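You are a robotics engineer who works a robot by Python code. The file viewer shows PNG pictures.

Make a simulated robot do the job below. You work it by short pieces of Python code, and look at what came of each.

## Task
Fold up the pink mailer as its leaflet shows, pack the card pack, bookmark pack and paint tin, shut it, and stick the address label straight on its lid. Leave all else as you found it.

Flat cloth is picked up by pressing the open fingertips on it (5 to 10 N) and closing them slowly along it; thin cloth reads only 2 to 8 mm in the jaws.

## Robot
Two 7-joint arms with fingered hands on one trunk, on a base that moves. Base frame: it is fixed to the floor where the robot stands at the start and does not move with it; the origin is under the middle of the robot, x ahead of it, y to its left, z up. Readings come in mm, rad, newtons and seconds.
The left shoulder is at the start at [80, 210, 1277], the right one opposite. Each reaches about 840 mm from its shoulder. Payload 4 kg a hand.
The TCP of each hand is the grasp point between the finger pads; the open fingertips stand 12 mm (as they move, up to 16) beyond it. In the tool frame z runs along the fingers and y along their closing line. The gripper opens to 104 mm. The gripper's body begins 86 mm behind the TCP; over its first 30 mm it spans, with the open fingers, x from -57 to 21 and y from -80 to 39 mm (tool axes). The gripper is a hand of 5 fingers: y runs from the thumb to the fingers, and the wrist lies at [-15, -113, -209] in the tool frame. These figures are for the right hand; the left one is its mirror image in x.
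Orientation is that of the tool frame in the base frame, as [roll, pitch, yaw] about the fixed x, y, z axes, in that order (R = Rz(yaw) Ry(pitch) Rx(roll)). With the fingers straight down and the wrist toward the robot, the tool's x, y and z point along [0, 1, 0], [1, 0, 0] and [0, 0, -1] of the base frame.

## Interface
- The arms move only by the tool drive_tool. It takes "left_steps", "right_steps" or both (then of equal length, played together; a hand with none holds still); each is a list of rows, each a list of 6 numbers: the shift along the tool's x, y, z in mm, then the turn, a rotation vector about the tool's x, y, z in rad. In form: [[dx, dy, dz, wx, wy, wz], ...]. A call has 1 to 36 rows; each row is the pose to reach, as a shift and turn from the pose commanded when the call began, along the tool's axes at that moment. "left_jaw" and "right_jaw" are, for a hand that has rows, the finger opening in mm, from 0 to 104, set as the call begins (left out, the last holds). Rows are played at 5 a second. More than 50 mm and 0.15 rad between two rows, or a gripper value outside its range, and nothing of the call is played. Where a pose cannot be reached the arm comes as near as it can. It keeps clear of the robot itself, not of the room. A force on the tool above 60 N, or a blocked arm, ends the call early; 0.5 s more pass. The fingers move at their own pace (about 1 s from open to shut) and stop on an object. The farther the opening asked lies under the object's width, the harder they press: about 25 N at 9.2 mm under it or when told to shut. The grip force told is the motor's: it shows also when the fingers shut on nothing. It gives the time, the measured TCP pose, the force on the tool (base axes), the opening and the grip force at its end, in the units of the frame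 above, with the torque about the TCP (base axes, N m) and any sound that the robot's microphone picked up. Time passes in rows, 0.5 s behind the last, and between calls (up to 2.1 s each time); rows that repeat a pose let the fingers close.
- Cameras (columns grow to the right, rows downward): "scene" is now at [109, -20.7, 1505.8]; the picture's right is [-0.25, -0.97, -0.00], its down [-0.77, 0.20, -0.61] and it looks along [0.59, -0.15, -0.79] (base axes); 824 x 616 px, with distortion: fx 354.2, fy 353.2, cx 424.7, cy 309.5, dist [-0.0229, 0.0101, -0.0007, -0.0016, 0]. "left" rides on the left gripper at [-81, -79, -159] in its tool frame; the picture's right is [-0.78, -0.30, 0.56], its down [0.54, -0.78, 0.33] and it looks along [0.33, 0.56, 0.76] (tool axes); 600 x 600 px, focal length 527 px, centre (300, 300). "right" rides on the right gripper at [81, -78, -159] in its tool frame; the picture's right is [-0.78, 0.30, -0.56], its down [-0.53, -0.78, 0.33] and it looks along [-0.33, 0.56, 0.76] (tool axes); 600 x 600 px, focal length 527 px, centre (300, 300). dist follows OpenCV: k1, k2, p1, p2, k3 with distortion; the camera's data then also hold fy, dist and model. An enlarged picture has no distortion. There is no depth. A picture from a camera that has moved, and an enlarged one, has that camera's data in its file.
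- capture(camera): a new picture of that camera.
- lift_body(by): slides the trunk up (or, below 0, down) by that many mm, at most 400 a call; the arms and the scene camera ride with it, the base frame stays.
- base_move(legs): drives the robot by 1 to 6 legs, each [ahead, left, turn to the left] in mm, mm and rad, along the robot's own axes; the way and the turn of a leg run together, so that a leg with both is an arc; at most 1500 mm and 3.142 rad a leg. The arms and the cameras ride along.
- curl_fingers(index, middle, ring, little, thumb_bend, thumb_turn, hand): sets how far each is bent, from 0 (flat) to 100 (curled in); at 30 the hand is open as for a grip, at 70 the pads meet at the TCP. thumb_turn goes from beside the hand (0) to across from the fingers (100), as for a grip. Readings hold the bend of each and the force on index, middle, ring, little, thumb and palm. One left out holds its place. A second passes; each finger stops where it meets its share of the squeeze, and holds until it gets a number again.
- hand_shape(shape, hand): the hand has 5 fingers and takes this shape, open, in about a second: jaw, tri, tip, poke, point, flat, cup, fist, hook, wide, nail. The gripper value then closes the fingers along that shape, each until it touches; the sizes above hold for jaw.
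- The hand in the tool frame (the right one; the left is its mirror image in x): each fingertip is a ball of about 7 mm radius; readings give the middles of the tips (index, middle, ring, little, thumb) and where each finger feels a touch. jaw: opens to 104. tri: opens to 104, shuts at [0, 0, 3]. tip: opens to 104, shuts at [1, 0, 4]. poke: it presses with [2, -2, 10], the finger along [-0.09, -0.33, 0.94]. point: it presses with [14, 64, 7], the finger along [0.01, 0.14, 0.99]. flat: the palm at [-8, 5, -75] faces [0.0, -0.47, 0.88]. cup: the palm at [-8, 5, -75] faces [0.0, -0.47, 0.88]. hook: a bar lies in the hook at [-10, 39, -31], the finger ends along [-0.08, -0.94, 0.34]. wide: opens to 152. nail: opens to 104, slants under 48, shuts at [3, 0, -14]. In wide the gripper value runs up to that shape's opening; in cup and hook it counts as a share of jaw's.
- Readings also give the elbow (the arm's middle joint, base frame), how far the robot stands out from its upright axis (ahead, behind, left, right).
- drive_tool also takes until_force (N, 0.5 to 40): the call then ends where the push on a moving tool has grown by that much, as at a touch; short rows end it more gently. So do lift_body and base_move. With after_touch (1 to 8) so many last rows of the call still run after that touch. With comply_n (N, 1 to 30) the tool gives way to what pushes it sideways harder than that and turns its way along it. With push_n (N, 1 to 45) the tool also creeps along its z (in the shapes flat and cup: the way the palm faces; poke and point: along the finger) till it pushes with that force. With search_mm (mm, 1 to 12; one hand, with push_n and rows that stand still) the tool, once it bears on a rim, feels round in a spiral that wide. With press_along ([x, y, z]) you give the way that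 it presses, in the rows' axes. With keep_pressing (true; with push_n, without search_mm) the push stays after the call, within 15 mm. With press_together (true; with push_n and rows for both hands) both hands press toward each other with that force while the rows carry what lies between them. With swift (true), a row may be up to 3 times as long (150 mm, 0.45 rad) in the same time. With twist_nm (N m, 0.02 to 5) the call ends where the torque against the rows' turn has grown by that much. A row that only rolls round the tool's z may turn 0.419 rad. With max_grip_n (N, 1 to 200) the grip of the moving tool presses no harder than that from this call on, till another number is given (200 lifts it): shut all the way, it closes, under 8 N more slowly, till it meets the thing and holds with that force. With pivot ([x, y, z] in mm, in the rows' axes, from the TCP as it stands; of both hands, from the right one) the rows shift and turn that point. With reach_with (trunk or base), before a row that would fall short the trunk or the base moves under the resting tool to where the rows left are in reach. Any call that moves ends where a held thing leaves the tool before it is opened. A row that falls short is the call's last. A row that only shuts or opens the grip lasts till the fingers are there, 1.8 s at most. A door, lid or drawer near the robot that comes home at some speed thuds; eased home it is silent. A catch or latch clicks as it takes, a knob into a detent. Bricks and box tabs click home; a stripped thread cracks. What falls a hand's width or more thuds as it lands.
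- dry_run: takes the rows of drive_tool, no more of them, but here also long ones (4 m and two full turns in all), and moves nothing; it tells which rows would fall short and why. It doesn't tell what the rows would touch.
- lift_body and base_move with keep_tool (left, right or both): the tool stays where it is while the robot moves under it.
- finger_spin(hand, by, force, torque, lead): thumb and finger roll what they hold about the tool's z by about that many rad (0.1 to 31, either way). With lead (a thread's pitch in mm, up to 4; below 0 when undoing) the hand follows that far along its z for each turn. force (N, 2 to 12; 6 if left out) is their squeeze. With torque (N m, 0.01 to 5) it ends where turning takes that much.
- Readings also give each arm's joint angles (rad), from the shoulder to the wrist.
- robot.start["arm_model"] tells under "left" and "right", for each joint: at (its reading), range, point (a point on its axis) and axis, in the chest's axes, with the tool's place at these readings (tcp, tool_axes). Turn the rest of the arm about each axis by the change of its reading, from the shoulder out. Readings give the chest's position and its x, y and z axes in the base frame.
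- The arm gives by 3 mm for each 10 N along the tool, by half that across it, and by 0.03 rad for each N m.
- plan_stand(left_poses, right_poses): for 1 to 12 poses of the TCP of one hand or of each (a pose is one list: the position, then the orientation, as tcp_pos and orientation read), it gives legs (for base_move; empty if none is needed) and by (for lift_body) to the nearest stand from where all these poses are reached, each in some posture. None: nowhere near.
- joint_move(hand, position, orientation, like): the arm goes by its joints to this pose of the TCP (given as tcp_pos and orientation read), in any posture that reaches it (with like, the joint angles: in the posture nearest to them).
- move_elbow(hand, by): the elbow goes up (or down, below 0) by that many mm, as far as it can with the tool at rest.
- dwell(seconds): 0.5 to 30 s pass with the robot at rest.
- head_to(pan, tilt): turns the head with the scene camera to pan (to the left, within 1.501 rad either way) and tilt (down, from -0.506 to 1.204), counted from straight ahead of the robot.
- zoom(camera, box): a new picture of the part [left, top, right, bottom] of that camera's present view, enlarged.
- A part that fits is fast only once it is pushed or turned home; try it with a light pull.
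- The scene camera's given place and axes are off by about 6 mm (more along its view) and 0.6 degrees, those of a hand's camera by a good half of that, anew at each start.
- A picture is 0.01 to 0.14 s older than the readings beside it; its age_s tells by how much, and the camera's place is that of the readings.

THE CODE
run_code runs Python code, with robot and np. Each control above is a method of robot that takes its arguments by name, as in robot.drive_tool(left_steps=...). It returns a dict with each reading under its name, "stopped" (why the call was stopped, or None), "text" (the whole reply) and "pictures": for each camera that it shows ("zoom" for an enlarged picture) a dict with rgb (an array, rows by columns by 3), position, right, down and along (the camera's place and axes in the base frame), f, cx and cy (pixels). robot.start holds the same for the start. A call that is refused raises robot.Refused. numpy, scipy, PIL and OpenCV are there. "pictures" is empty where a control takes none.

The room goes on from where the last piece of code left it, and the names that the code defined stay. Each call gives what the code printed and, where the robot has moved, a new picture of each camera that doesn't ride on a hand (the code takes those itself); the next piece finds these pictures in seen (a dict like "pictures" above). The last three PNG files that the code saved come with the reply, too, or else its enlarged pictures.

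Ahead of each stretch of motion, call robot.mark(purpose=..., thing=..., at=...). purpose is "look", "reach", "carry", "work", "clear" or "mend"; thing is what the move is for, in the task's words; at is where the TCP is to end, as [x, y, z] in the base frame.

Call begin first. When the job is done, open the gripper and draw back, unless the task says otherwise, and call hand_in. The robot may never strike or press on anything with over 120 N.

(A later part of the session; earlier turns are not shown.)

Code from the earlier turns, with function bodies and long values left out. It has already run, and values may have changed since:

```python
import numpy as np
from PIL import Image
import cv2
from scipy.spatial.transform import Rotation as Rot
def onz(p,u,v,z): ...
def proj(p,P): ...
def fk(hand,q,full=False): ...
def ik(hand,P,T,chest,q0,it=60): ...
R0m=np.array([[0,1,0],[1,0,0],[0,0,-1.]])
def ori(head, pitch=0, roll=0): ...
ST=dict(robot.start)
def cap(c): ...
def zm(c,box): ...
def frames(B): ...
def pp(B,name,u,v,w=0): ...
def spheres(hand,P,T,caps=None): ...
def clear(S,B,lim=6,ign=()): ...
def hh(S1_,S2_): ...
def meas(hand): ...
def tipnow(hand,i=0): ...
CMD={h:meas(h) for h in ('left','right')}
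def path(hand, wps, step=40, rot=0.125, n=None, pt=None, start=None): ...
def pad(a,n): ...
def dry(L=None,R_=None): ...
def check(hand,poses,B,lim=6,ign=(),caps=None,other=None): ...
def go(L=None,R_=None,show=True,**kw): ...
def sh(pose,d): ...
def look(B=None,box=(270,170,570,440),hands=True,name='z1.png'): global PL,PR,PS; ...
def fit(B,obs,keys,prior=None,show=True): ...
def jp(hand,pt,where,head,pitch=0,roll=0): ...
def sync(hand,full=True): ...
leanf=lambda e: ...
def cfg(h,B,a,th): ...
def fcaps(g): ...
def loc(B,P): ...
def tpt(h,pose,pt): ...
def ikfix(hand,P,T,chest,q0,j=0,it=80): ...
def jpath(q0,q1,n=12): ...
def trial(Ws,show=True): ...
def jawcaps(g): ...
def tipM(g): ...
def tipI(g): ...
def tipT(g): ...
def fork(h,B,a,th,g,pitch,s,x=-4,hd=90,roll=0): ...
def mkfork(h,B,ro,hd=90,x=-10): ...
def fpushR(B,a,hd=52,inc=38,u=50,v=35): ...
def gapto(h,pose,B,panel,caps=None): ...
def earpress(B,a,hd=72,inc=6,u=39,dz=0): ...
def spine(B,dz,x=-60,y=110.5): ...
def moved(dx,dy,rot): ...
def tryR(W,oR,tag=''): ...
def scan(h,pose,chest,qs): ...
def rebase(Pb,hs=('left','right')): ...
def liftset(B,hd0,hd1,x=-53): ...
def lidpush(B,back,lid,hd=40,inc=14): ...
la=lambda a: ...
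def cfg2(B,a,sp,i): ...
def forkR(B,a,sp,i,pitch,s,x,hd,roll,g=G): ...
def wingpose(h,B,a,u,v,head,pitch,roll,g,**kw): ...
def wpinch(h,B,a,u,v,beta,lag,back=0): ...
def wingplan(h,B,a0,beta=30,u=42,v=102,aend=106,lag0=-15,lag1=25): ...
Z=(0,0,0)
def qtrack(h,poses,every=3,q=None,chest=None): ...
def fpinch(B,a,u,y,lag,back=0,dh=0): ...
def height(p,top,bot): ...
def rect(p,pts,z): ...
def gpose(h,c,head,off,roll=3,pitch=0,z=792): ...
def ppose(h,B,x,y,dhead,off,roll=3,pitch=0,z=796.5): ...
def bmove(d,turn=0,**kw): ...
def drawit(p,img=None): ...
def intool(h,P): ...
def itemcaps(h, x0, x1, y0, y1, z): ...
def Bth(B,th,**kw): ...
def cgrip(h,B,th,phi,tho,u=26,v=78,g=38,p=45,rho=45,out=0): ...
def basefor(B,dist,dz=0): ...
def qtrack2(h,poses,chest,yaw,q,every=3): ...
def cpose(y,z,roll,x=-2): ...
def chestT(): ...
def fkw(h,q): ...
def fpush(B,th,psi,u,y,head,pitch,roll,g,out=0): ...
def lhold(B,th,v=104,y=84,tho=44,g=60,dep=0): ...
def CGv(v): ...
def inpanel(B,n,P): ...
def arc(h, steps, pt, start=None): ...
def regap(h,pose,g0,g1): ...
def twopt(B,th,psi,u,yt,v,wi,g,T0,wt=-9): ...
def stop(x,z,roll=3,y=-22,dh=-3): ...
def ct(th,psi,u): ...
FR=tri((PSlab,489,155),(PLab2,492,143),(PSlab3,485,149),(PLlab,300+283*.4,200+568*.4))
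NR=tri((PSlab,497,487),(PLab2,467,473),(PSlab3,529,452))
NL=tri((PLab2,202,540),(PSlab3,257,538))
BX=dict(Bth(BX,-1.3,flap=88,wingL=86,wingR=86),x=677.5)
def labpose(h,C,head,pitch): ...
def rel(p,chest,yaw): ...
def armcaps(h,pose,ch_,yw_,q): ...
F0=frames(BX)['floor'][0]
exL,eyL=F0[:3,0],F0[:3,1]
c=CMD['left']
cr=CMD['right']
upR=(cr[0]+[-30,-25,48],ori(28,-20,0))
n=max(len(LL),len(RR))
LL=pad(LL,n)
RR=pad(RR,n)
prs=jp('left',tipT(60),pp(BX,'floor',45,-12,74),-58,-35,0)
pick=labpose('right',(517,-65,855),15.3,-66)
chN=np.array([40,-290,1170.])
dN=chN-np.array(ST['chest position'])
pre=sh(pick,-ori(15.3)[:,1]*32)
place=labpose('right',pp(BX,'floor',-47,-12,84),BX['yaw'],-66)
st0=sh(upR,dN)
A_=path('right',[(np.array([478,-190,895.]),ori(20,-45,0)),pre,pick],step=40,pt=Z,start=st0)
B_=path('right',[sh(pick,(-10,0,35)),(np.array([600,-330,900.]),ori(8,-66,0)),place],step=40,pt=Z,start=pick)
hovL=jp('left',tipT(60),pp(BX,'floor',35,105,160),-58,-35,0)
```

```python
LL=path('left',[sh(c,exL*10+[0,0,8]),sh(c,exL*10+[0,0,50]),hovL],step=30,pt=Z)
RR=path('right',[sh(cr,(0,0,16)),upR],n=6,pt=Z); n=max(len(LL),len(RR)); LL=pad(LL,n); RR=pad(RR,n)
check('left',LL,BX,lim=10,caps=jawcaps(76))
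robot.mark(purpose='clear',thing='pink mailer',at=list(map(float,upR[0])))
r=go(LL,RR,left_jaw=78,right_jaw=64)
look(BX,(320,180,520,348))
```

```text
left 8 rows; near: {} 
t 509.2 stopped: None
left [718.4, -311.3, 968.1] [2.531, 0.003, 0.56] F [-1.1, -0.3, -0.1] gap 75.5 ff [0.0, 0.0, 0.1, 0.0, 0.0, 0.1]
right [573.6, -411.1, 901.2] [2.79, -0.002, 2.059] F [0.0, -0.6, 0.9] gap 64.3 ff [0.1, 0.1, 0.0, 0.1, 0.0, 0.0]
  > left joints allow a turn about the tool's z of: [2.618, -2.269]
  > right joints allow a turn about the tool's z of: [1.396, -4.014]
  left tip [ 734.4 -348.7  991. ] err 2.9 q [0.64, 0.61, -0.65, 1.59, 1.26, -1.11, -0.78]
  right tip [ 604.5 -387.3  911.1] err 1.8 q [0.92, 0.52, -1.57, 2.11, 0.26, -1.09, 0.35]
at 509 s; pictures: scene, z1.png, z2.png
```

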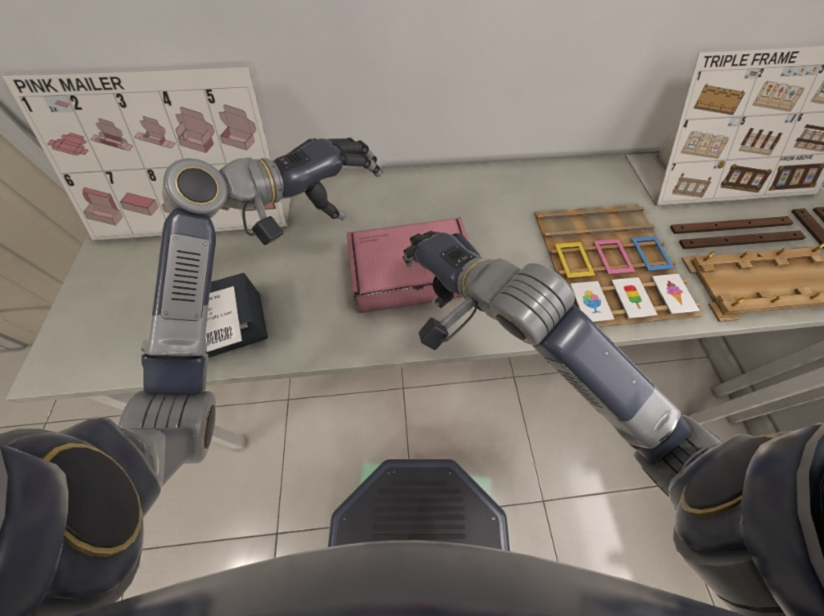

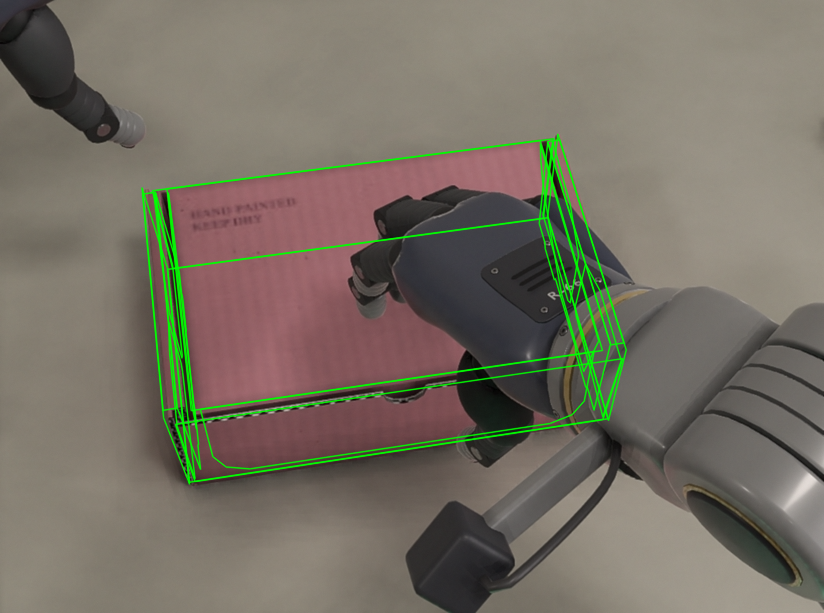

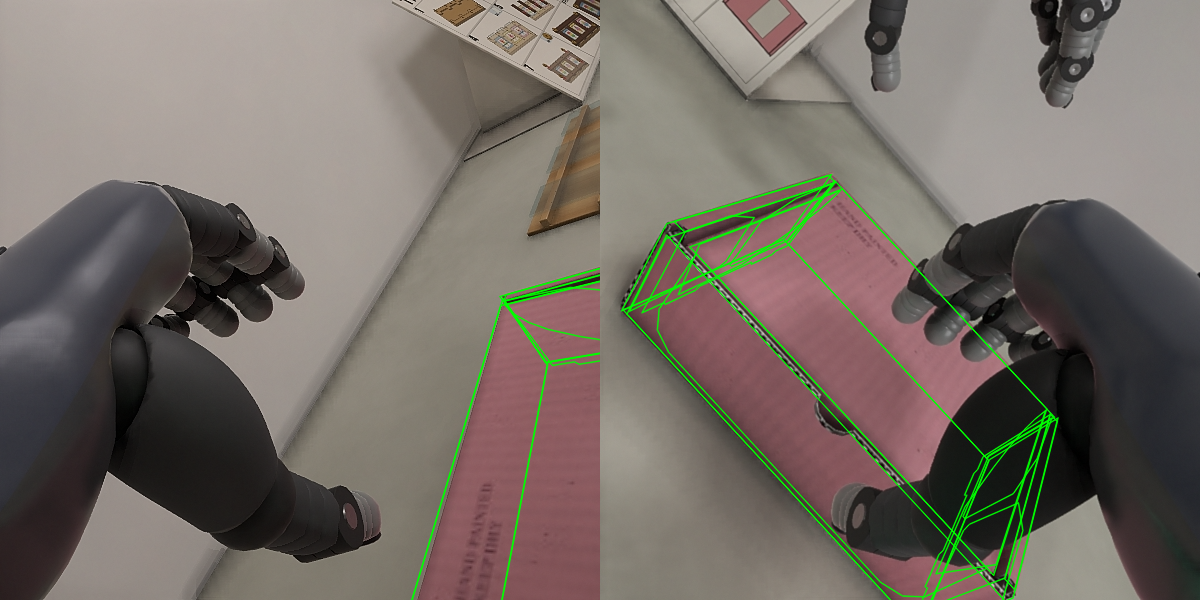

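```python
robot.mark(purpose='reach',thing='address label',at=list(map(float,pick[0])))
r=bmove(dN,0,keep_tool='left')
print(ST['left_joint angles'],ST['right_joint angles'])
PS=cap('scene'); print(np.round(proj(PS,np.array([pp(BX,'floor',0,0,68),[562,-52,855],[870,-70,850]]))))
PR=cap('right'); PL=cap('left'); Image.fromarray(np.hstack([PL['rgb'],PR['rgb']])).save('z2.png')
```

```text
t 512.3 stopped: None
left [718.3, -311.9, 965.7] [2.534, 0.001, 0.561] F [0.1, 0.0, 0.5] gap 75.5 ff [0.0, 0.0, 0.0, 0.0, 0.0, 0.1]
right [473.4, -347.3, 900.2] [2.79, -0.002, 2.059] F [-0.4, -0.6, 0.4] gap 64.3 ff [0.0, 0.0, 0.0, 0.1, 0.1, 0.0]
[33.2, -289.1, -0.107] [38.5, -290.1, 1170.5]
sync left [-0.8  0.2  0.7] 0.003
sync right [-0.5  0.1  0.9] 0.003
[0.353, 0.894, -0.618, 1.11, 1.358, -0.908, -0.874] [0.916, 0.52, -1.569, 2.11, 0.257, -1.087, 0.354]
[[437. 212.]
 [259. 269.]
 [286. 163.]]
at 512 s; pictures: scene, z2.png
```

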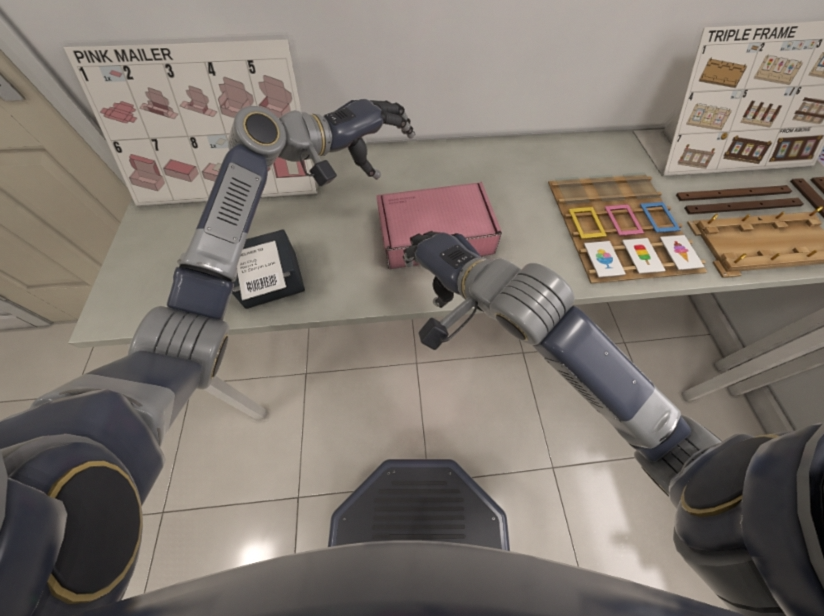

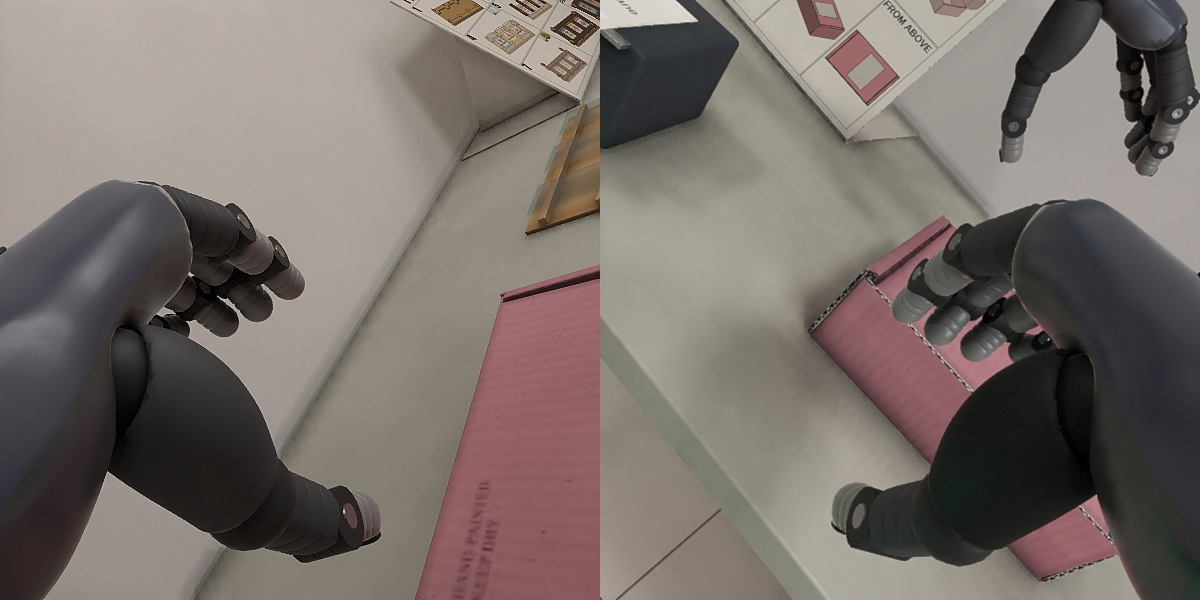

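```python
PF=zm('right',(190,0,330,140)); Image.fromarray(PF['rgb']).save('z1.png')
PS=zm('scene',(365,170,515,282)); Image.fromarray(PS['rgb']).save('z2.png')
```

```text
at 512 s; pictures: z1.png, z2.png
```

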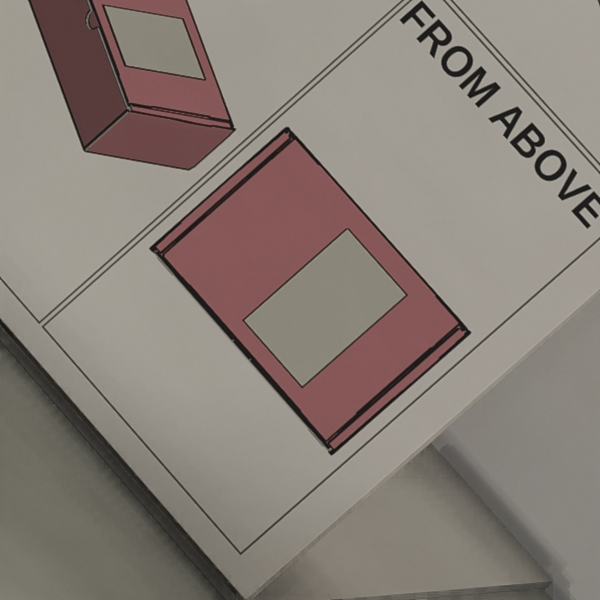

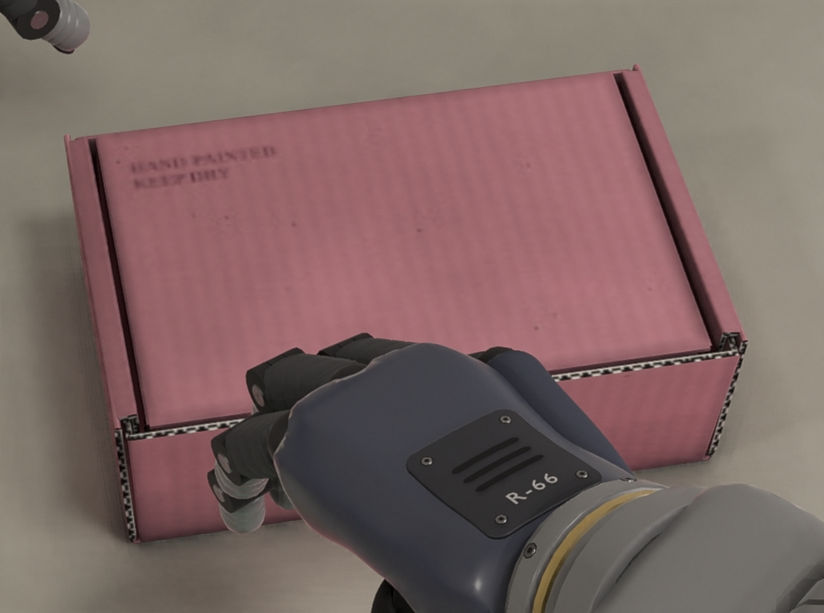

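```python
Hm=cv2.getPerspectiveTransform(np.float32([(288,128),(470,331),(332,455),(150,248)]),np.float32([(76,117.5),(76,-117.5),(-76,-117.5),(-76,117.5)]))
Q=cv2.perspectiveTransform(np.float32([[(349,229),(407,294),(302,388),(243,320)]]),Hm)[0]; print(np.round(Q,1),Q.mean(0))
obs=[(PS,'front',68,-113,130,437),(PS,'front',68,113,738,351),(PS,'floor',-74,116,134,541),(PS,'floor',-74,-116,708,458),(PS,'lid',0,105,97,137),(PS,'lid',0,-105,613,72),(PS,'lid',145,105,146,425),(PS,'lid',145,-105,712,345),
(PL,'lid',0,-105,502,302),(PR,'floor',-74,116,210,331),(PR,'floor',-74,-116,442,580),(PR,'front',68,-113,270,279)]
B1=fit(BX,obs,['x','y','yaw','back','lid','front'],prior=dict(back=1.5,front=1.5,lid=2)); print(180-B1['back']-B1['lid'])
zl=pp(B1,'lid',72,0,-1.5)[2]
C=np.array([onz(PS,*q,z) for q,z in (((97,137),852),((613,72),852),((712,345),849),((146,425),849))]); print(np.round(C,1),C.mean(0))
for a,b in ((0,1),(3,2),(3,0),(2,1)): d=C[b]-C[a]; print(round(np.degrees(np.arctan2(d[1],d[0])),2),round(np.linalg.norm(d),1))
print('text',[np.round(loc(B1,onz(PS,*q,852)),1) for q in ((130,163),(277,147),(230,180))])
```

```text
[[ 57.6  16.6]
 [ 57.6 -58.2]
 [-58.3 -58.5]
 [-57.8  18.2]] [ -0.2 -20.5]
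{'x': 677.8, 'y': -396.0, 'yaw': 4.4, 'back': 92.0, 'lid': 89.3, 'front': 85.1} res [1.4 0.6 1.4 1.1 0.1 0.8 0.6 0.6 3.8 1.8 1.9 2. ]
-1.2823888031200283
[[ 740.  -285.8  852. ]
 [ 757.3 -494.8  852. ]
 [ 612.4 -505.9  849. ]
 [ 595.1 -296.5  849. ]] [ 676.2 -395.8  850.5]
-85.26 209.6
-85.26 210.1
4.22 145.3
4.4 145.3
text [array([53.9, 94.1, 69. ]), array([52.7, 36.3, 69. ]), array([38. , 57.2, 69. ])]
at 512 s; pictures: none, as the robot has not moved
```

```python
BX=B1; F0=frames(BX)['floor'][0]; exL,eyL=F0[:3,0],F0[:3,1]
LA=15.35; la=np.array([np.cos(np.radians(LA)),np.sin(np.radians(LA)),0]); lb=np.array([-la[1],la[0],0]); NC=np.array([508,-67.2,854.4])
PITCH=-70
pick=jp('right',(0,-0.5,3.3),NC+la*13.5+lb*4,LA,PITCH,0); pre=sh(pick,-la*30)
RR=path('right',[(np.array([462,-215,885.]),ori(21,-48,0)),pre],step=40,pt=Z)
q,e,m,E,W,S=armcaps('left',CMD['left'],np.array(ST['chest position']),-6.2,ST['left_joint angles'])
print(min(hh(S,spheres('right',*p,jawcaps(36))) for p in RR+[pick])); check('right',RR,BX,lim=15,caps=jawcaps(36)); dry(None,RR+[pick])
robot.mark(purpose='reach',thing='address label',at=list(map(float,pick[0])))
r=go(None,RR,right_jaw=36)
def drawlab(p,Qs,img=None,col=(255,0,0)):
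    im=(p['rgb'] if img is None else img).copy(); cv2.polylines(im,[np.round(proj(p,np.array(Qs))).astype(np.int32)],True,col,1); return im
LQ=[FR[0],NR[0],NL[0],FR[0]+NL[0]-NR[0]]
PR=cap('right'); Image.fromarray(drawlab(PR,LQ)).resize((900,900)).save('z2.png')
PS=zm('scene',(200,215,350,327)); Image.fromarray(drawlab(PS,LQ)).save('z1.png')
```

```text
(38, 'arm', 'palm')
right 8 rows; near: {('tip', 'label'): (10.0, 7)} 
every row is in reach
right fingertips at the last pose, as now bent (base frame): [[532.0, -50.0, 891.0], [537.0, -66.0, 891.0], [537.0, -84.0, 893.0], [531.0, -100.0, 900.0], [507.0, -63.0, 817.0]]
t 514.5 stopped: None
left [717.5, -312.4, 966.4] [2.534, 0.001, 0.561] F [-0.5, -0.3, -0.2] gap 75.5 ff [0.0, 0.1, 0.0, 0.0, 0.0, 0.0]
right [486.6, -69.9, 854.5] [1.92, -0.003, 1.836] F [0.3, -0.5, -0.3] gap 37.5 ff [0.0, 0.0, 0.0, 0.0, 0.1, 0.1]
  > right joints allow a turn about the tool's z of: [1.222, -0.873]
  right tip [496.9 -60.7 876.1] err 2.6 q [1.54, -0.49, -2.43, 0.85, -2.6, -0.92, 2.29]
at 514 s; pictures: scene, z2.png, z1.png
```

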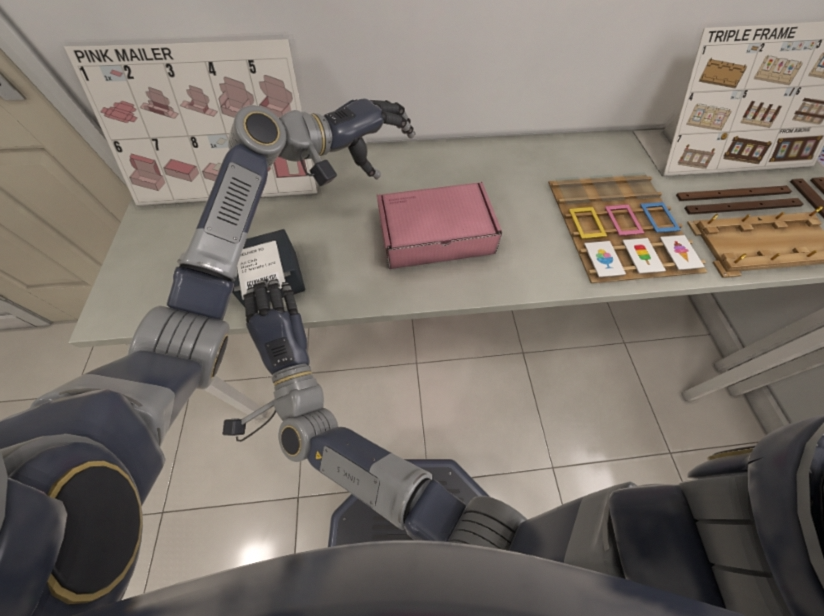

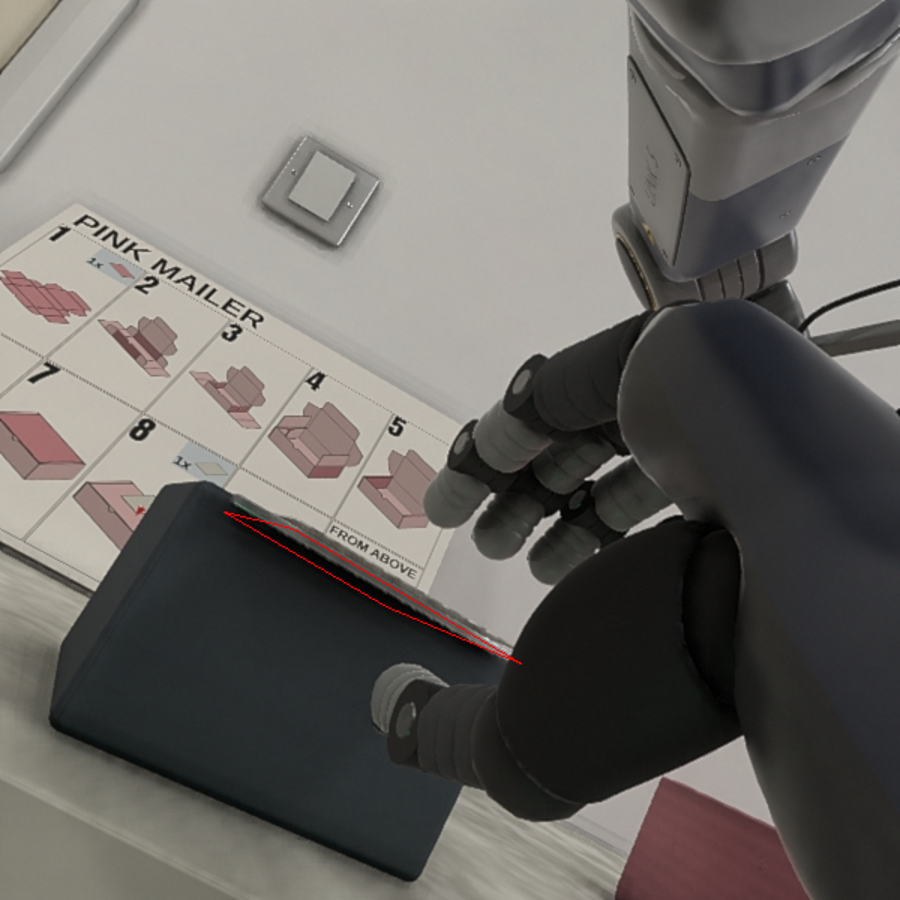

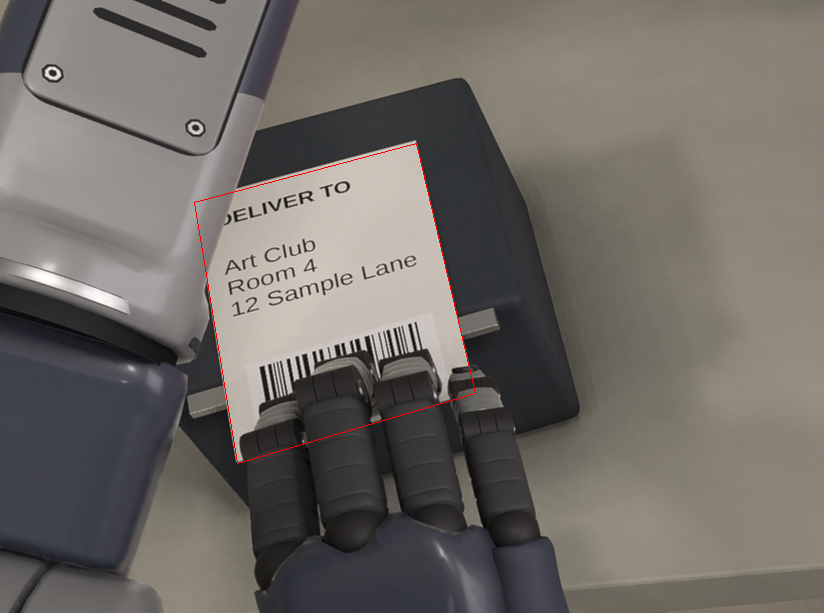

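```python
NC=np.array([506.8,-67.9,856.2])
pick=jp('right',(0,-0.5,3.3),NC+la*13.5+lb*4,LA,PITCH,0)
def placep(z,x=-44.5,y=-16.5,pitch=PITCH,dh=0): return jp('right',(0,-0.5,3.3),pp(BX,'floor',x,y,z),BX['yaw']+dh,pitch,0)
A_=path('right',[pick],step=12,pt=Z)
B_=path('right',[sh(pick,-la*8+[0,0,25]),sh(pick,-la*12+[0,0,62]),(np.array([560,-260,930.]),ori(10,PITCH,0)),placep(135),placep(95)],step=40,pt=Z,start=pick)
dry(None,A_+B_); print(ST['right_elbow'],ST['chest position'])
print(min(hh(S,spheres('right',*p,jawcaps(4))) for p in B_))
q=qtrack2('right',A_+B_,np.array(ST['chest position']),-6.2,ST['right_joint angles'],3)
ch,Rc=chestT(); P,T=meas('right'); Pc,Tc=Rc.T@(P-ch),Rc.T@T; q0=np.array(ST['right_joint angles'])
for q1_ in (1.2,0.8,0.4,0,-0.4):
    q0[0]=q1_; q0,e=ikfix('right',Pc,Tc,[0,0,0],q0,j=0); print(np.round(q0,2),round(e,1),np.round(fk('right',q0,True)[2][3]))
```

```text
right hand would fall short: row 5, 6, 14, 15, 16 (row 5: the arm would meet the other arm; short by 9.0 mm and 0.0 rad; another posture of the arm reaches the last pose; with reach_with the robot looks for a place from which the rows are in reach)
right fingertips at the last pose, as now bent (base frame): [[644.0, -409.0, 902.0], [645.0, -426.0, 902.0], [643.0, -442.0, 904.0], [633.0, -459.0, 910.0], [626.0, -416.0, 854.0]]
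[89.0, -380.0, 900.5] [37.9, -287.9, 1171.4]
(-17, 'arm', 'palm')
0 [ 1.5 -0.5 -2.4  0.8 -2.7 -0.9  2.3] e 0 0.00 m 0.15 elbow [  60.  -71. -266.] wrist [ 219.  170. -350.]
3 [ 1.5 -0.5 -2.3  0.9 -2.7 -0.8  2.2] e 0 0.00 m 0.20 elbow [  55.  -68. -264.] wrist [ 228.  173. -311.]
6 [ 1.4 -0.4 -2.2  1.2 -2.5 -0.6  2.1] e 0 0.00 m 0.33 elbow [  44.  -99. -277.] wrist [ 242.  127. -279.]
9 [ 1.4 -0.2 -2.   1.5 -2.4 -0.5  2.2] e 0 0.00 m 0.43 elbow [  51. -169. -296.] wrist [ 291.   11. -277.]
12 [ 1.9 -0.1 -2.2  1.5 -2.9 -0.3  2.8] e 11 0.04 m 0.00 elbow [  68. -187. -299.] wrist [ 350.  -86. -280.]
15 [ 1.9 -0.1 -2.3  1.4 -2.9 -0.4  3. ] e 88 0.27 m 0.00 elbow [  69. -186. -299.] wrist [ 344.  -67. -324.]
[ 1.2 -0.8 -1.5  0.9 -2.9 -0.8  2.6] 295.8 [ -16.  -22. -216.]
[ 0.8 -0.6 -1.4  1.1 -2.9 -0.5  2.3] 305.2 [ -46. -110. -255.]
[ 0.4  0.1 -1.8  1.1 -1.7 -0.9  1.6] 399.7 [  93. -237. -299.]
[ 0.   0.4 -1.5  1.1 -1.6 -1.2  1.7] 329.1 [ 185. -229. -280.]
[-0.4  0.6 -1.5  0.9 -1.4 -1.4  1.9] 172.7 [ 240. -162. -248.]
at 514 s; pictures: scene
```

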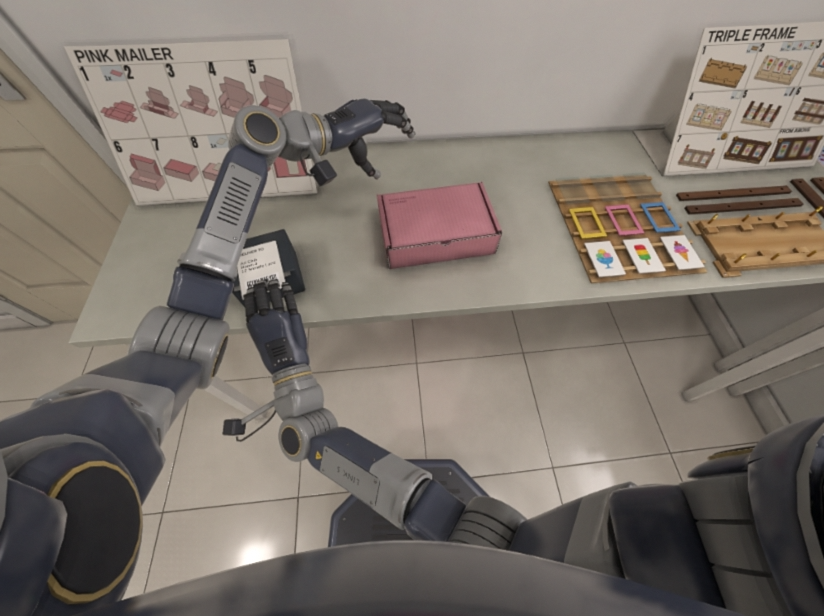

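```python
q0=np.array(ST['right_joint angles'])
for back in (0,25):
  Pc,Tc=Rc.T@(pre[0]-la*back+[0,0,1.8]-ch),Rc.T@pre[1]
  for q2 in (0.55,0.65,0.8):
    q1,e=ikfix('right',Pc,Tc,[0,0,0],[-0.7,q2,-1.0,0.85,-1.4,-1.3,2.0],j=1)
    ps=[fkw('right',q0+(q1-q0)*t) for t in np.linspace(0,1,13)]
    print(back,np.round(q1,2),round(e,1),np.round(fk('right',q1,True)[2][3]),[np.round(p[0]).tolist() for p in ps[2::2]]); check('right',ps,BX,lim=25,caps=jawcaps(36))
```

```text
0 [-0.8  0.6 -1.   0.9 -1.5 -1.3  2.1] 0.0 [ 197. -121. -261.] [[403.0, -108.0, 741.0], [376.0, -177.0, 672.0], [406.0, -229.0, 660.0], [462.0, -227.0, 698.0], [501.0, -166.0, 771.0], [488.0, -68.0, 858.0]]
right 13 rows; near: {('tip', 'printer'): (-3.6, 11), ('tip', 'label'): (1.7, 11), ('fing', 'label'): (-8.4, 11), ('lit', 'label'): (18.7, 0), ('ttip', 'label'): (13.9, 12), ('fing', 'table'): (-9.0, 9), ('tip', 'table'): (-7.0, 9), ('lit', 'table'): (-8.0, 9), ('ttip', 'table'): (0.1, 11), ('thumb', 'table'): (-0.7, 11), ('fing', 'printer'): (3.4, 11), ('ttip', 'printer'): (15.8, 11)} 
0 [-0.7  0.7 -1.3  0.9 -1.3 -1.4  2.1] 0.0 [ 229. -114. -241.] [[399.0, -109.0, 740.0], [372.0, -180.0, 670.0], [402.0, -234.0, 657.0], [461.0, -233.0, 694.0], [501.0, -171.0, 768.0], [488.0, -68.0, 858.0]]
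right 13 rows; near: {('tip', 'printer'): (-3.0, 11), ('tip', 'label'): (3.9, 11), ('fing', 'label'): (-5.6, 11), ('lit', 'label'): (18.7, 0), ('ttip', 'label'): (13.9, 12), ('fing', 'table'): (-9.0, 9), ('lit', 'table'): (-8.0, 9), ('tip', 'table'): (-7.0, 9), ('ttip', 'table'): (-2.0, 11), ('thumb', 'table'): (-2.7, 11), ('fing', 'printer'): (3.0, 11), ('ttip', 'printer'): (15.2, 11)} 
0 [-0.7  0.8 -1.6  0.9 -1.  -1.5  2.1] 0.0 [ 262.  -94. -207.] [[392.0, -110.0, 735.0], [363.0, -187.0, 662.0], [397.0, -245.0, 648.0], [461.0, -245.0, 687.0], [505.0, -178.0, 763.0], [488.0, -68.0, 858.0]]
right 13 rows; near: {('tip', 'printer'): (-2.4, 11), ('tip', 'label'): (7.4, 11), ('fing', 'label'): (-1.8, 11), ('lit', 'label'): (18.7, 0), ('ttip', 'label'): (13.9, 12), ('fing', 'table'): (-9.0, 9), ('lit', 'table'): (-8.0, 9), ('tip', 'table'): (-4.4, 10), ('ttip', 'table'): (-4.4, 11), ('thumb', 'table'): (-6.0, 11), ('fing', 'printer'): (2.3, 11), ('ttip', 'printer'): (13.2, 11)} 
25 [-0.7  0.6 -1.2  0.9 -1.4 -1.4  2. ] 0.0 [ 207. -129. -259.] [[403.0, -105.0, 751.0], [373.0, -169.0, 688.0], [396.0, -218.0, 675.0], [443.0, -219.0, 709.0], [477.0, -165.0, 776.0], [464.0, -75.0, 858.0]]
right 13 rows; near: {('tip', 'printer'): (20.1, 0), ('tip', 'label'): (4.6, 11), ('fing', 'label'): (4.9, 11), ('lit', 'label'): (18.7, 0), ('ttip', 'label'): (16.2, 0), ('fing', 'table'): (0.4, 9), ('tip', 'table'): (-6.0, 9), ('lit', 'table'): (-1.9, 9), ('ttip', 'table'): (5.7, 11), ('thumb', 'table'): (20.7, 11)} 
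25 [-0.6  0.7 -1.4  0.9 -1.2 -1.5  2. ] 0.0 [ 234. -120. -240.] [[400.0, -107.0, 749.0], [370.0, -174.0, 685.0], [394.0, -225.0, 672.0], [444.0, -226.0, 706.0], [479.0, -170.0, 774.0], [464.0, -75.0, 858.0]]
right 13 rows; near: {('tip', 'printer'): (19.9, 11), ('tip', 'label'): (5.0, 11), ('fing', 'label'): (4.2, 11), ('lit', 'label'): (18.7, 0), ('ttip', 'label'): (16.2, 0), ('fing', 'table'): (-1.6, 9), ('tip', 'table'): (-7.0, 9), ('lit', 'table'): (-3.8, 9), ('ttip', 'table'): (3.8, 11), ('thumb', 'table'): (18.9, 11)} 
25 [-0.6  0.8 -1.7  0.9 -0.9 -1.6  2.1] 0.0 [ 265.  -97. -206.] [[393.0, -109.0, 743.0], [361.0, -183.0, 676.0], [390.0, -238.0, 662.0], [446.0, -238.0, 699.0], [483.0, -177.0, 770.0], [464.0, -75.0, 858.0]]
right 13 rows; near: {('tip', 'printer'): (17.7, 11), ('tip', 'label'): (6.7, 11), ('fing', 'label'): (3.6, 11), ('lit', 'label'): (18.7, 0), ('ttip', 'label'): (16.2, 0), ('fing', 'table'): (-6.3, 9), ('tip', 'table'): (-7.0, 9), ('lit', 'table'): (-8.0, 9), ('ttip', 'table'): (0.2, 11), ('thumb', 'table'): (15.3, 11), ('fing', 'printer'): (24.3, 11)}
at 514 s; pictures: none, as the robot has not moved
```

```python
liftp=jp('right',(0,-0.5,3.3),NC+la*4+lb*(-6)+[0,0,42],LA,-74,0)
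B_=path('right',[sh(pick,-la*3+[0,0,14]),liftp],step=12,pt=Z,start=pick)
mid=(np.array([530,-215,912.]),ori(12,-72,0))
C_=path('right',[sh(liftp,(2,-50,4)),mid],step=35,pt=Z,start=liftp)
dry(None,A_+B_+C_); print(min(hh(S,spheres('right',*p,jawcaps(4))) for p in B_+C_))
chp=np.array(ST['chest position'])
hov=placep(138)
for nm,ps_ in (('lift',A_+B_),('mid',A_+B_+C_)):
    qa=qtrack2('right',ps_,chp,-6.2,ST['right_joint angles'],50)
    for q2 in (0.35,0.55):
        q1,e=ikfix('right',Rc.T@(hov[0]-ch),Rc.T@hov[1],[0,0,0],[1.0,q2,-1.8,1.6,-1.5,-0.8,2.0],j=1)
        ps=[fkw('right',qa+(q1-qa)*t) for t in np.linspace(0,1,13)]
        print(nm,np.round(q1,2),round(e,1),[np.round(p[0]).tolist() for p in ps[::2]],[np.round(Rot.from_matrix(p[1]@R0m.T).as_euler('ZXY',degrees=True)).tolist() for p in ps[3:10:3]])
```

```text
every row is in reach
right fingertips at the last pose, as now bent (base frame): [[540.0, -207.0, 934.0], [544.0, -223.0, 934.0], [544.0, -240.0, 937.0], [536.0, -257.0, 942.0], [525.0, -216.0, 886.0]]
(11, 'arm', 'palm')
0 [ 1.5 -0.5 -2.4  0.8 -2.7 -0.9  2.3] e 0 0.00 m 0.15 elbow [  60.  -71. -266.] wrist [ 219.  170. -350.]
6 [ 1.6 -0.5 -2.4  0.9 -2.7 -0.8  2.3] e 0 0.00 m 0.12 elbow [  61.  -74. -268.] wrist [ 235.  165. -323.]
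lift [ 0.8  0.3 -1.5  1.5 -2.  -0.6  2.3] 0.0 [[508.0, -73.0, 898.0], [508.0, -136.0, 833.0], [517.0, -208.0, 792.0], [536.0, -279.0, 781.0], [566.0, -342.0, 800.0], [600.0, -389.0, 848.0], [632.0, -416.0, 923.0]] [[11.0, -0.0, -64.0], [7.0, -2.0, -60.0], [4.0, -2.0, -62.0]]
lift [ 0.8  0.6 -1.7  1.5 -1.7 -0.7  2.2] 0.0 [[508.0, -73.0, 898.0], [503.0, -143.0, 826.0], [509.0, -221.0, 784.0], [529.0, -297.0, 773.0], [560.0, -359.0, 795.0], [597.0, -401.0, 847.0], [632.0, -416.0, 923.0]] [[11.0, -1.0, -64.0], [6.0, -3.0, -61.0], [3.0, -3.0, -63.0]]
0 [ 1.5 -0.5 -2.4  0.8 -2.7 -0.9  2.3] e 0 0.00 m 0.15 elbow [  60.  -71. -266.] wrist [ 219.  170. -350.]
11 [ 1.3 -0.2 -2.   1.4 -2.5 -0.6  2.3] e 0 0.00 m 0.37 elbow [  48. -171. -296.] wrist [ 264.   38. -303.]
mid [ 0.8  0.3 -1.5  1.5 -2.  -0.6  2.3] 0.0 [[529.0, -215.0, 911.0], [539.0, -252.0, 885.0], [552.0, -290.0, 870.0], [569.0, -327.0, 866.0], [588.0, -361.0, 874.0], [610.0, -391.0, 893.0], [632.0, -416.0, 923.0]] [[10.0, -1.0, -68.0], [8.0, -1.0, -67.0], [6.0, -1.0, -67.0]]
mid [ 0.8  0.6 -1.7  1.5 -1.7 -0.7  2.2] 0.0 [[529.0, -215.0, 911.0], [535.0, -253.0, 882.0], [547.0, -292.0, 866.0], [563.0, -331.0, 862.0], [584.0, -366.0, 871.0], [607.0, -395.0, 891.0], [632.0, -416.0, 923.0]] [[10.0, -1.0, -68.0], [8.0, -1.0, -67.0], [6.0, -1.0, -68.0]]
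at 514 s; pictures: scene
```

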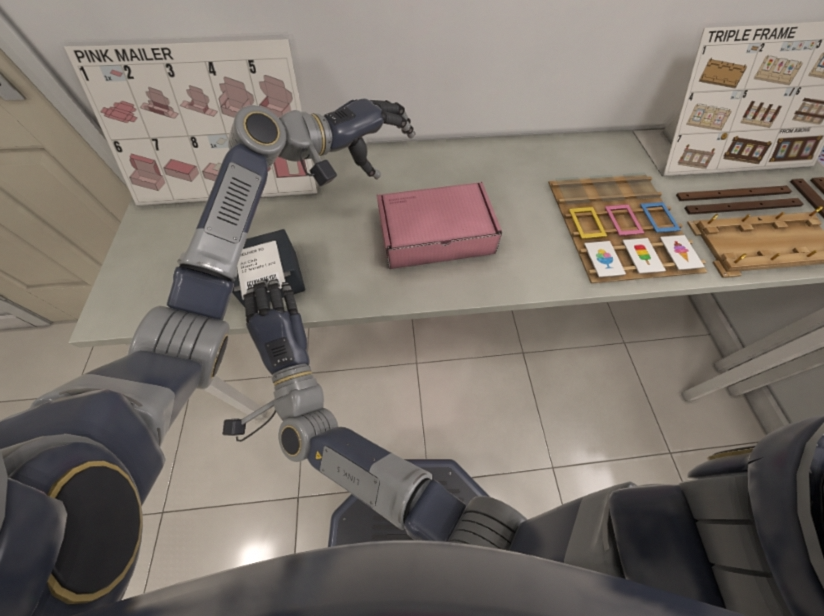

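```python
err=meas('right')[0]-CMD['right'][0]; print(err)
pk=sh(pick,-err*0.5)
robot.mark(purpose='reach',thing='address label',at=list(map(float,pick[0])))
r=go(None,path('right',[sh(pk,-la*4)],n=3,pt=Z)+[pk])
print([np.round([(tipnow('right',i)-NC)@la,(tipnow('right',i)-NC)@lb,tipnow('right',i)[2]-NC[2]],1) for i in range(5)])
if not r['stopped']:
    r=go(None,[pk]*5,right_jaw=0,max_grip_n=10)
print([np.round([(tipnow('right',i)-NC)@la,(tipnow('right',i)-NC)@lb,tipnow('right',i)[2]-NC[2]],1) for i in range(5)],ST['right_grasp_force'])
PR=cap('right'); Image.fromarray(PR['rgb']).resize((900,900)).save('z2.png')
PS=zm('scene',(200,215,350,327)); Image.fromarray(drawlab(PS,LQ)).save('z1.png')
```

```text
[-1.6 -1.4 -1.5]
t 516.3 stopped: None
left [717.0, -310.4, 966.7] [2.531, 0.001, 0.561] F [-0.5, -0.2, -0.3] gap 75.5 ff [0.0, 0.1, 0.1, 0.1, 0.0, 0.0]
right [517.1, -61.6, 857.3] [1.923, -0.003, 1.838] F [-0.5, -0.3, 0.6] gap 37.5 ff [0.0, 0.0, 0.0, 0.0, 0.0, 0.0]
  > right joints allow a turn about the tool's z of: [1.047, -0.524]
  right tip [527.4 -52.4 878.9] err 1.7 q [1.62, -0.57, -2.37, 0.75, -2.76, -0.89, 2.37]
[array([24. ,  9.5, 22.7]), array([24.5, -7.7, 22.3]), array([ 20.5, -24.2,  25.4]), array([ 10. , -40.1,  31.4]), array([  5.4,   3.1, -24.3])]
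t 519.0 stopped: None
left [717.0, -310.5, 966.8] [2.531, 0.001, 0.561] F [0.2, 0.2, 0.3] gap 75.5 ff [0.0, 0.0, 0.1, 0.0, 0.0, 0.0]
right [517.3, -61.3, 857.7] [1.92, 0.003, 1.839] F [1.6, 0.1, 2.3] gap 0.0 ff [4.2, 3.7, 3.0, 0.1, 8.1, 0.1]
  > left_mean force: [-0.16, 0.13, 0.2]
  > right_mean force: [0.2, 0.08, 0.67]
  > right_touch: [[5.9, 0.3, 4.6], [-12.2, -0.2, 5.8], [-28.2, -0.5, 2.2], -, [0.3, -2.5, -0.5]]
  > right joints allow a turn about the tool's z of: [1.047, -0.524]
  right tip [519.2 -54.6 860.3] err 1.3 q [1.62, -0.57, -2.38, 0.75, -2.77, -0.89, 2.37]
[array([15.5,  9.5,  4.1]), array([17.8, -7.5,  4.5]), array([ 13.5, -24.4,   3.8]), array([  1.3, -38.4,   8.5]), array([11.5,  3.4, -6. ])] 10.0
at 519 s; pictures: scene, z2.png, z1.png
```

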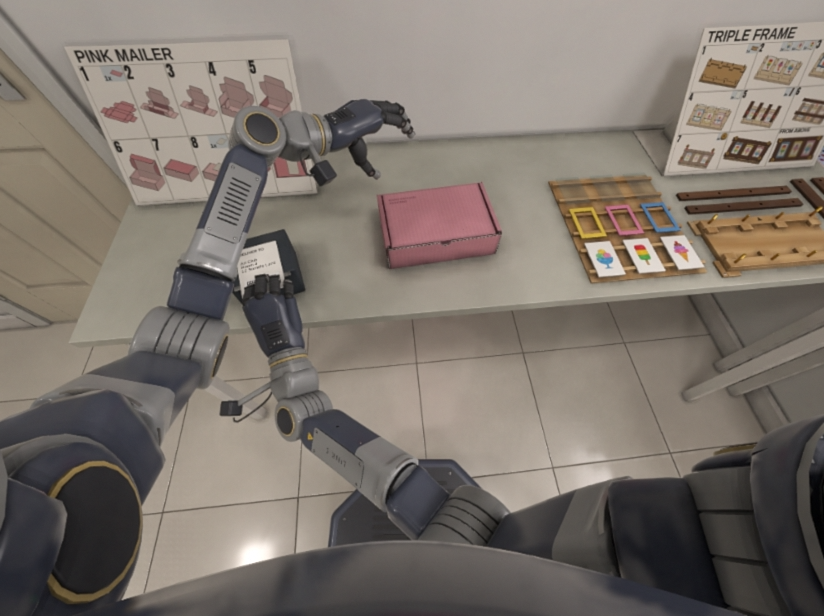

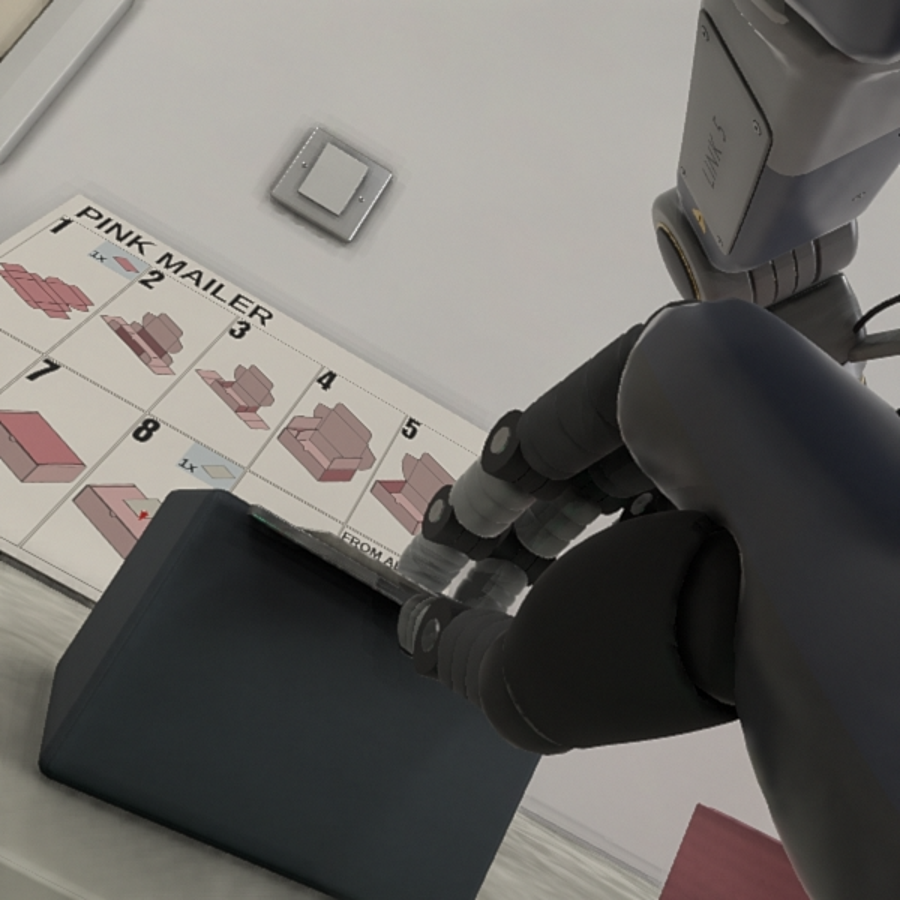

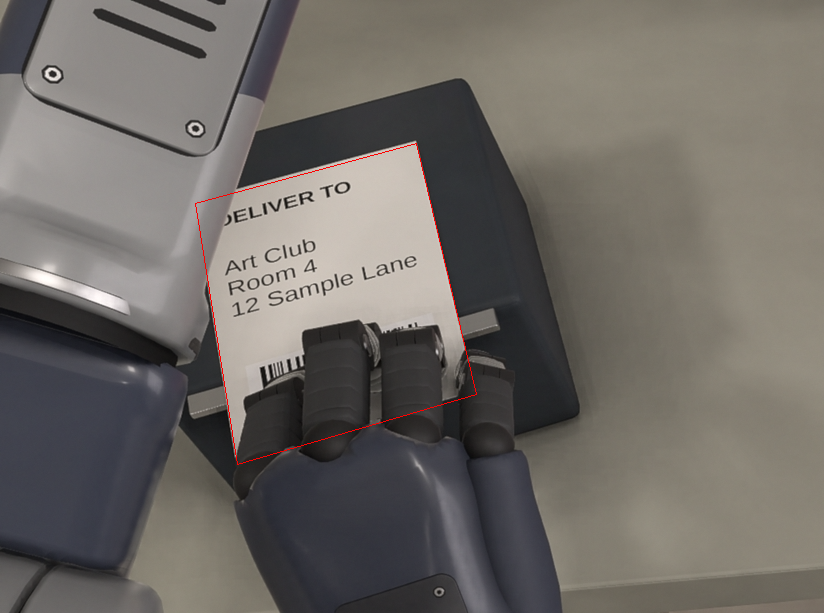

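```python
c=CMD['right']
RR=[sh(c,-la*a+[0,0,z]) for a,z in ((0.5,4),(1,9),(2,15),(3,22),(5,30))]
robot.mark(purpose='carry',thing='address label',at=list(map(float,placep(95)[0])))
r=go(None,RR,until_force=10)
PR=cap('right'); Image.fromarray(PR['rgb']).resize((900,900)).save('z2.png')
PS=zm('scene',(200,215,350,327)); Image.fromarray(drawlab(PS,LQ)).save('z1.png')
```

```text
t 520.8 stopped: None
left [717.1, -310.4, 966.8] [2.531, 0.001, 0.561] F [-0.4, -1.0, -1.5] gap 75.5 ff [0.0, 0.0, 0.0, 0.1, 0.1, 0.1]
right [513.0, -61.1, 887.4] [1.922, 0.0, 1.84] F [0.2, 1.3, 0.4] gap 0.0 ff [4.6, 3.3, 0.0, 0.1, 7.8, 0.1]
  > right_touch: [[7.0, 1.0, 3.1], [-10.4, -0.8, 2.6], -, -, [0.2, -1.4, 2.1]]
  > right joints allow a turn about the tool's z of: [0.698, -0.698]
  right tip [515.6 -54.7 890.4] err 1.8 q [1.54, -0.56, -2.33, 0.89, -2.7, -0.8, 2.28]
at 521 s; pictures: scene, z2.png, z1.png
```

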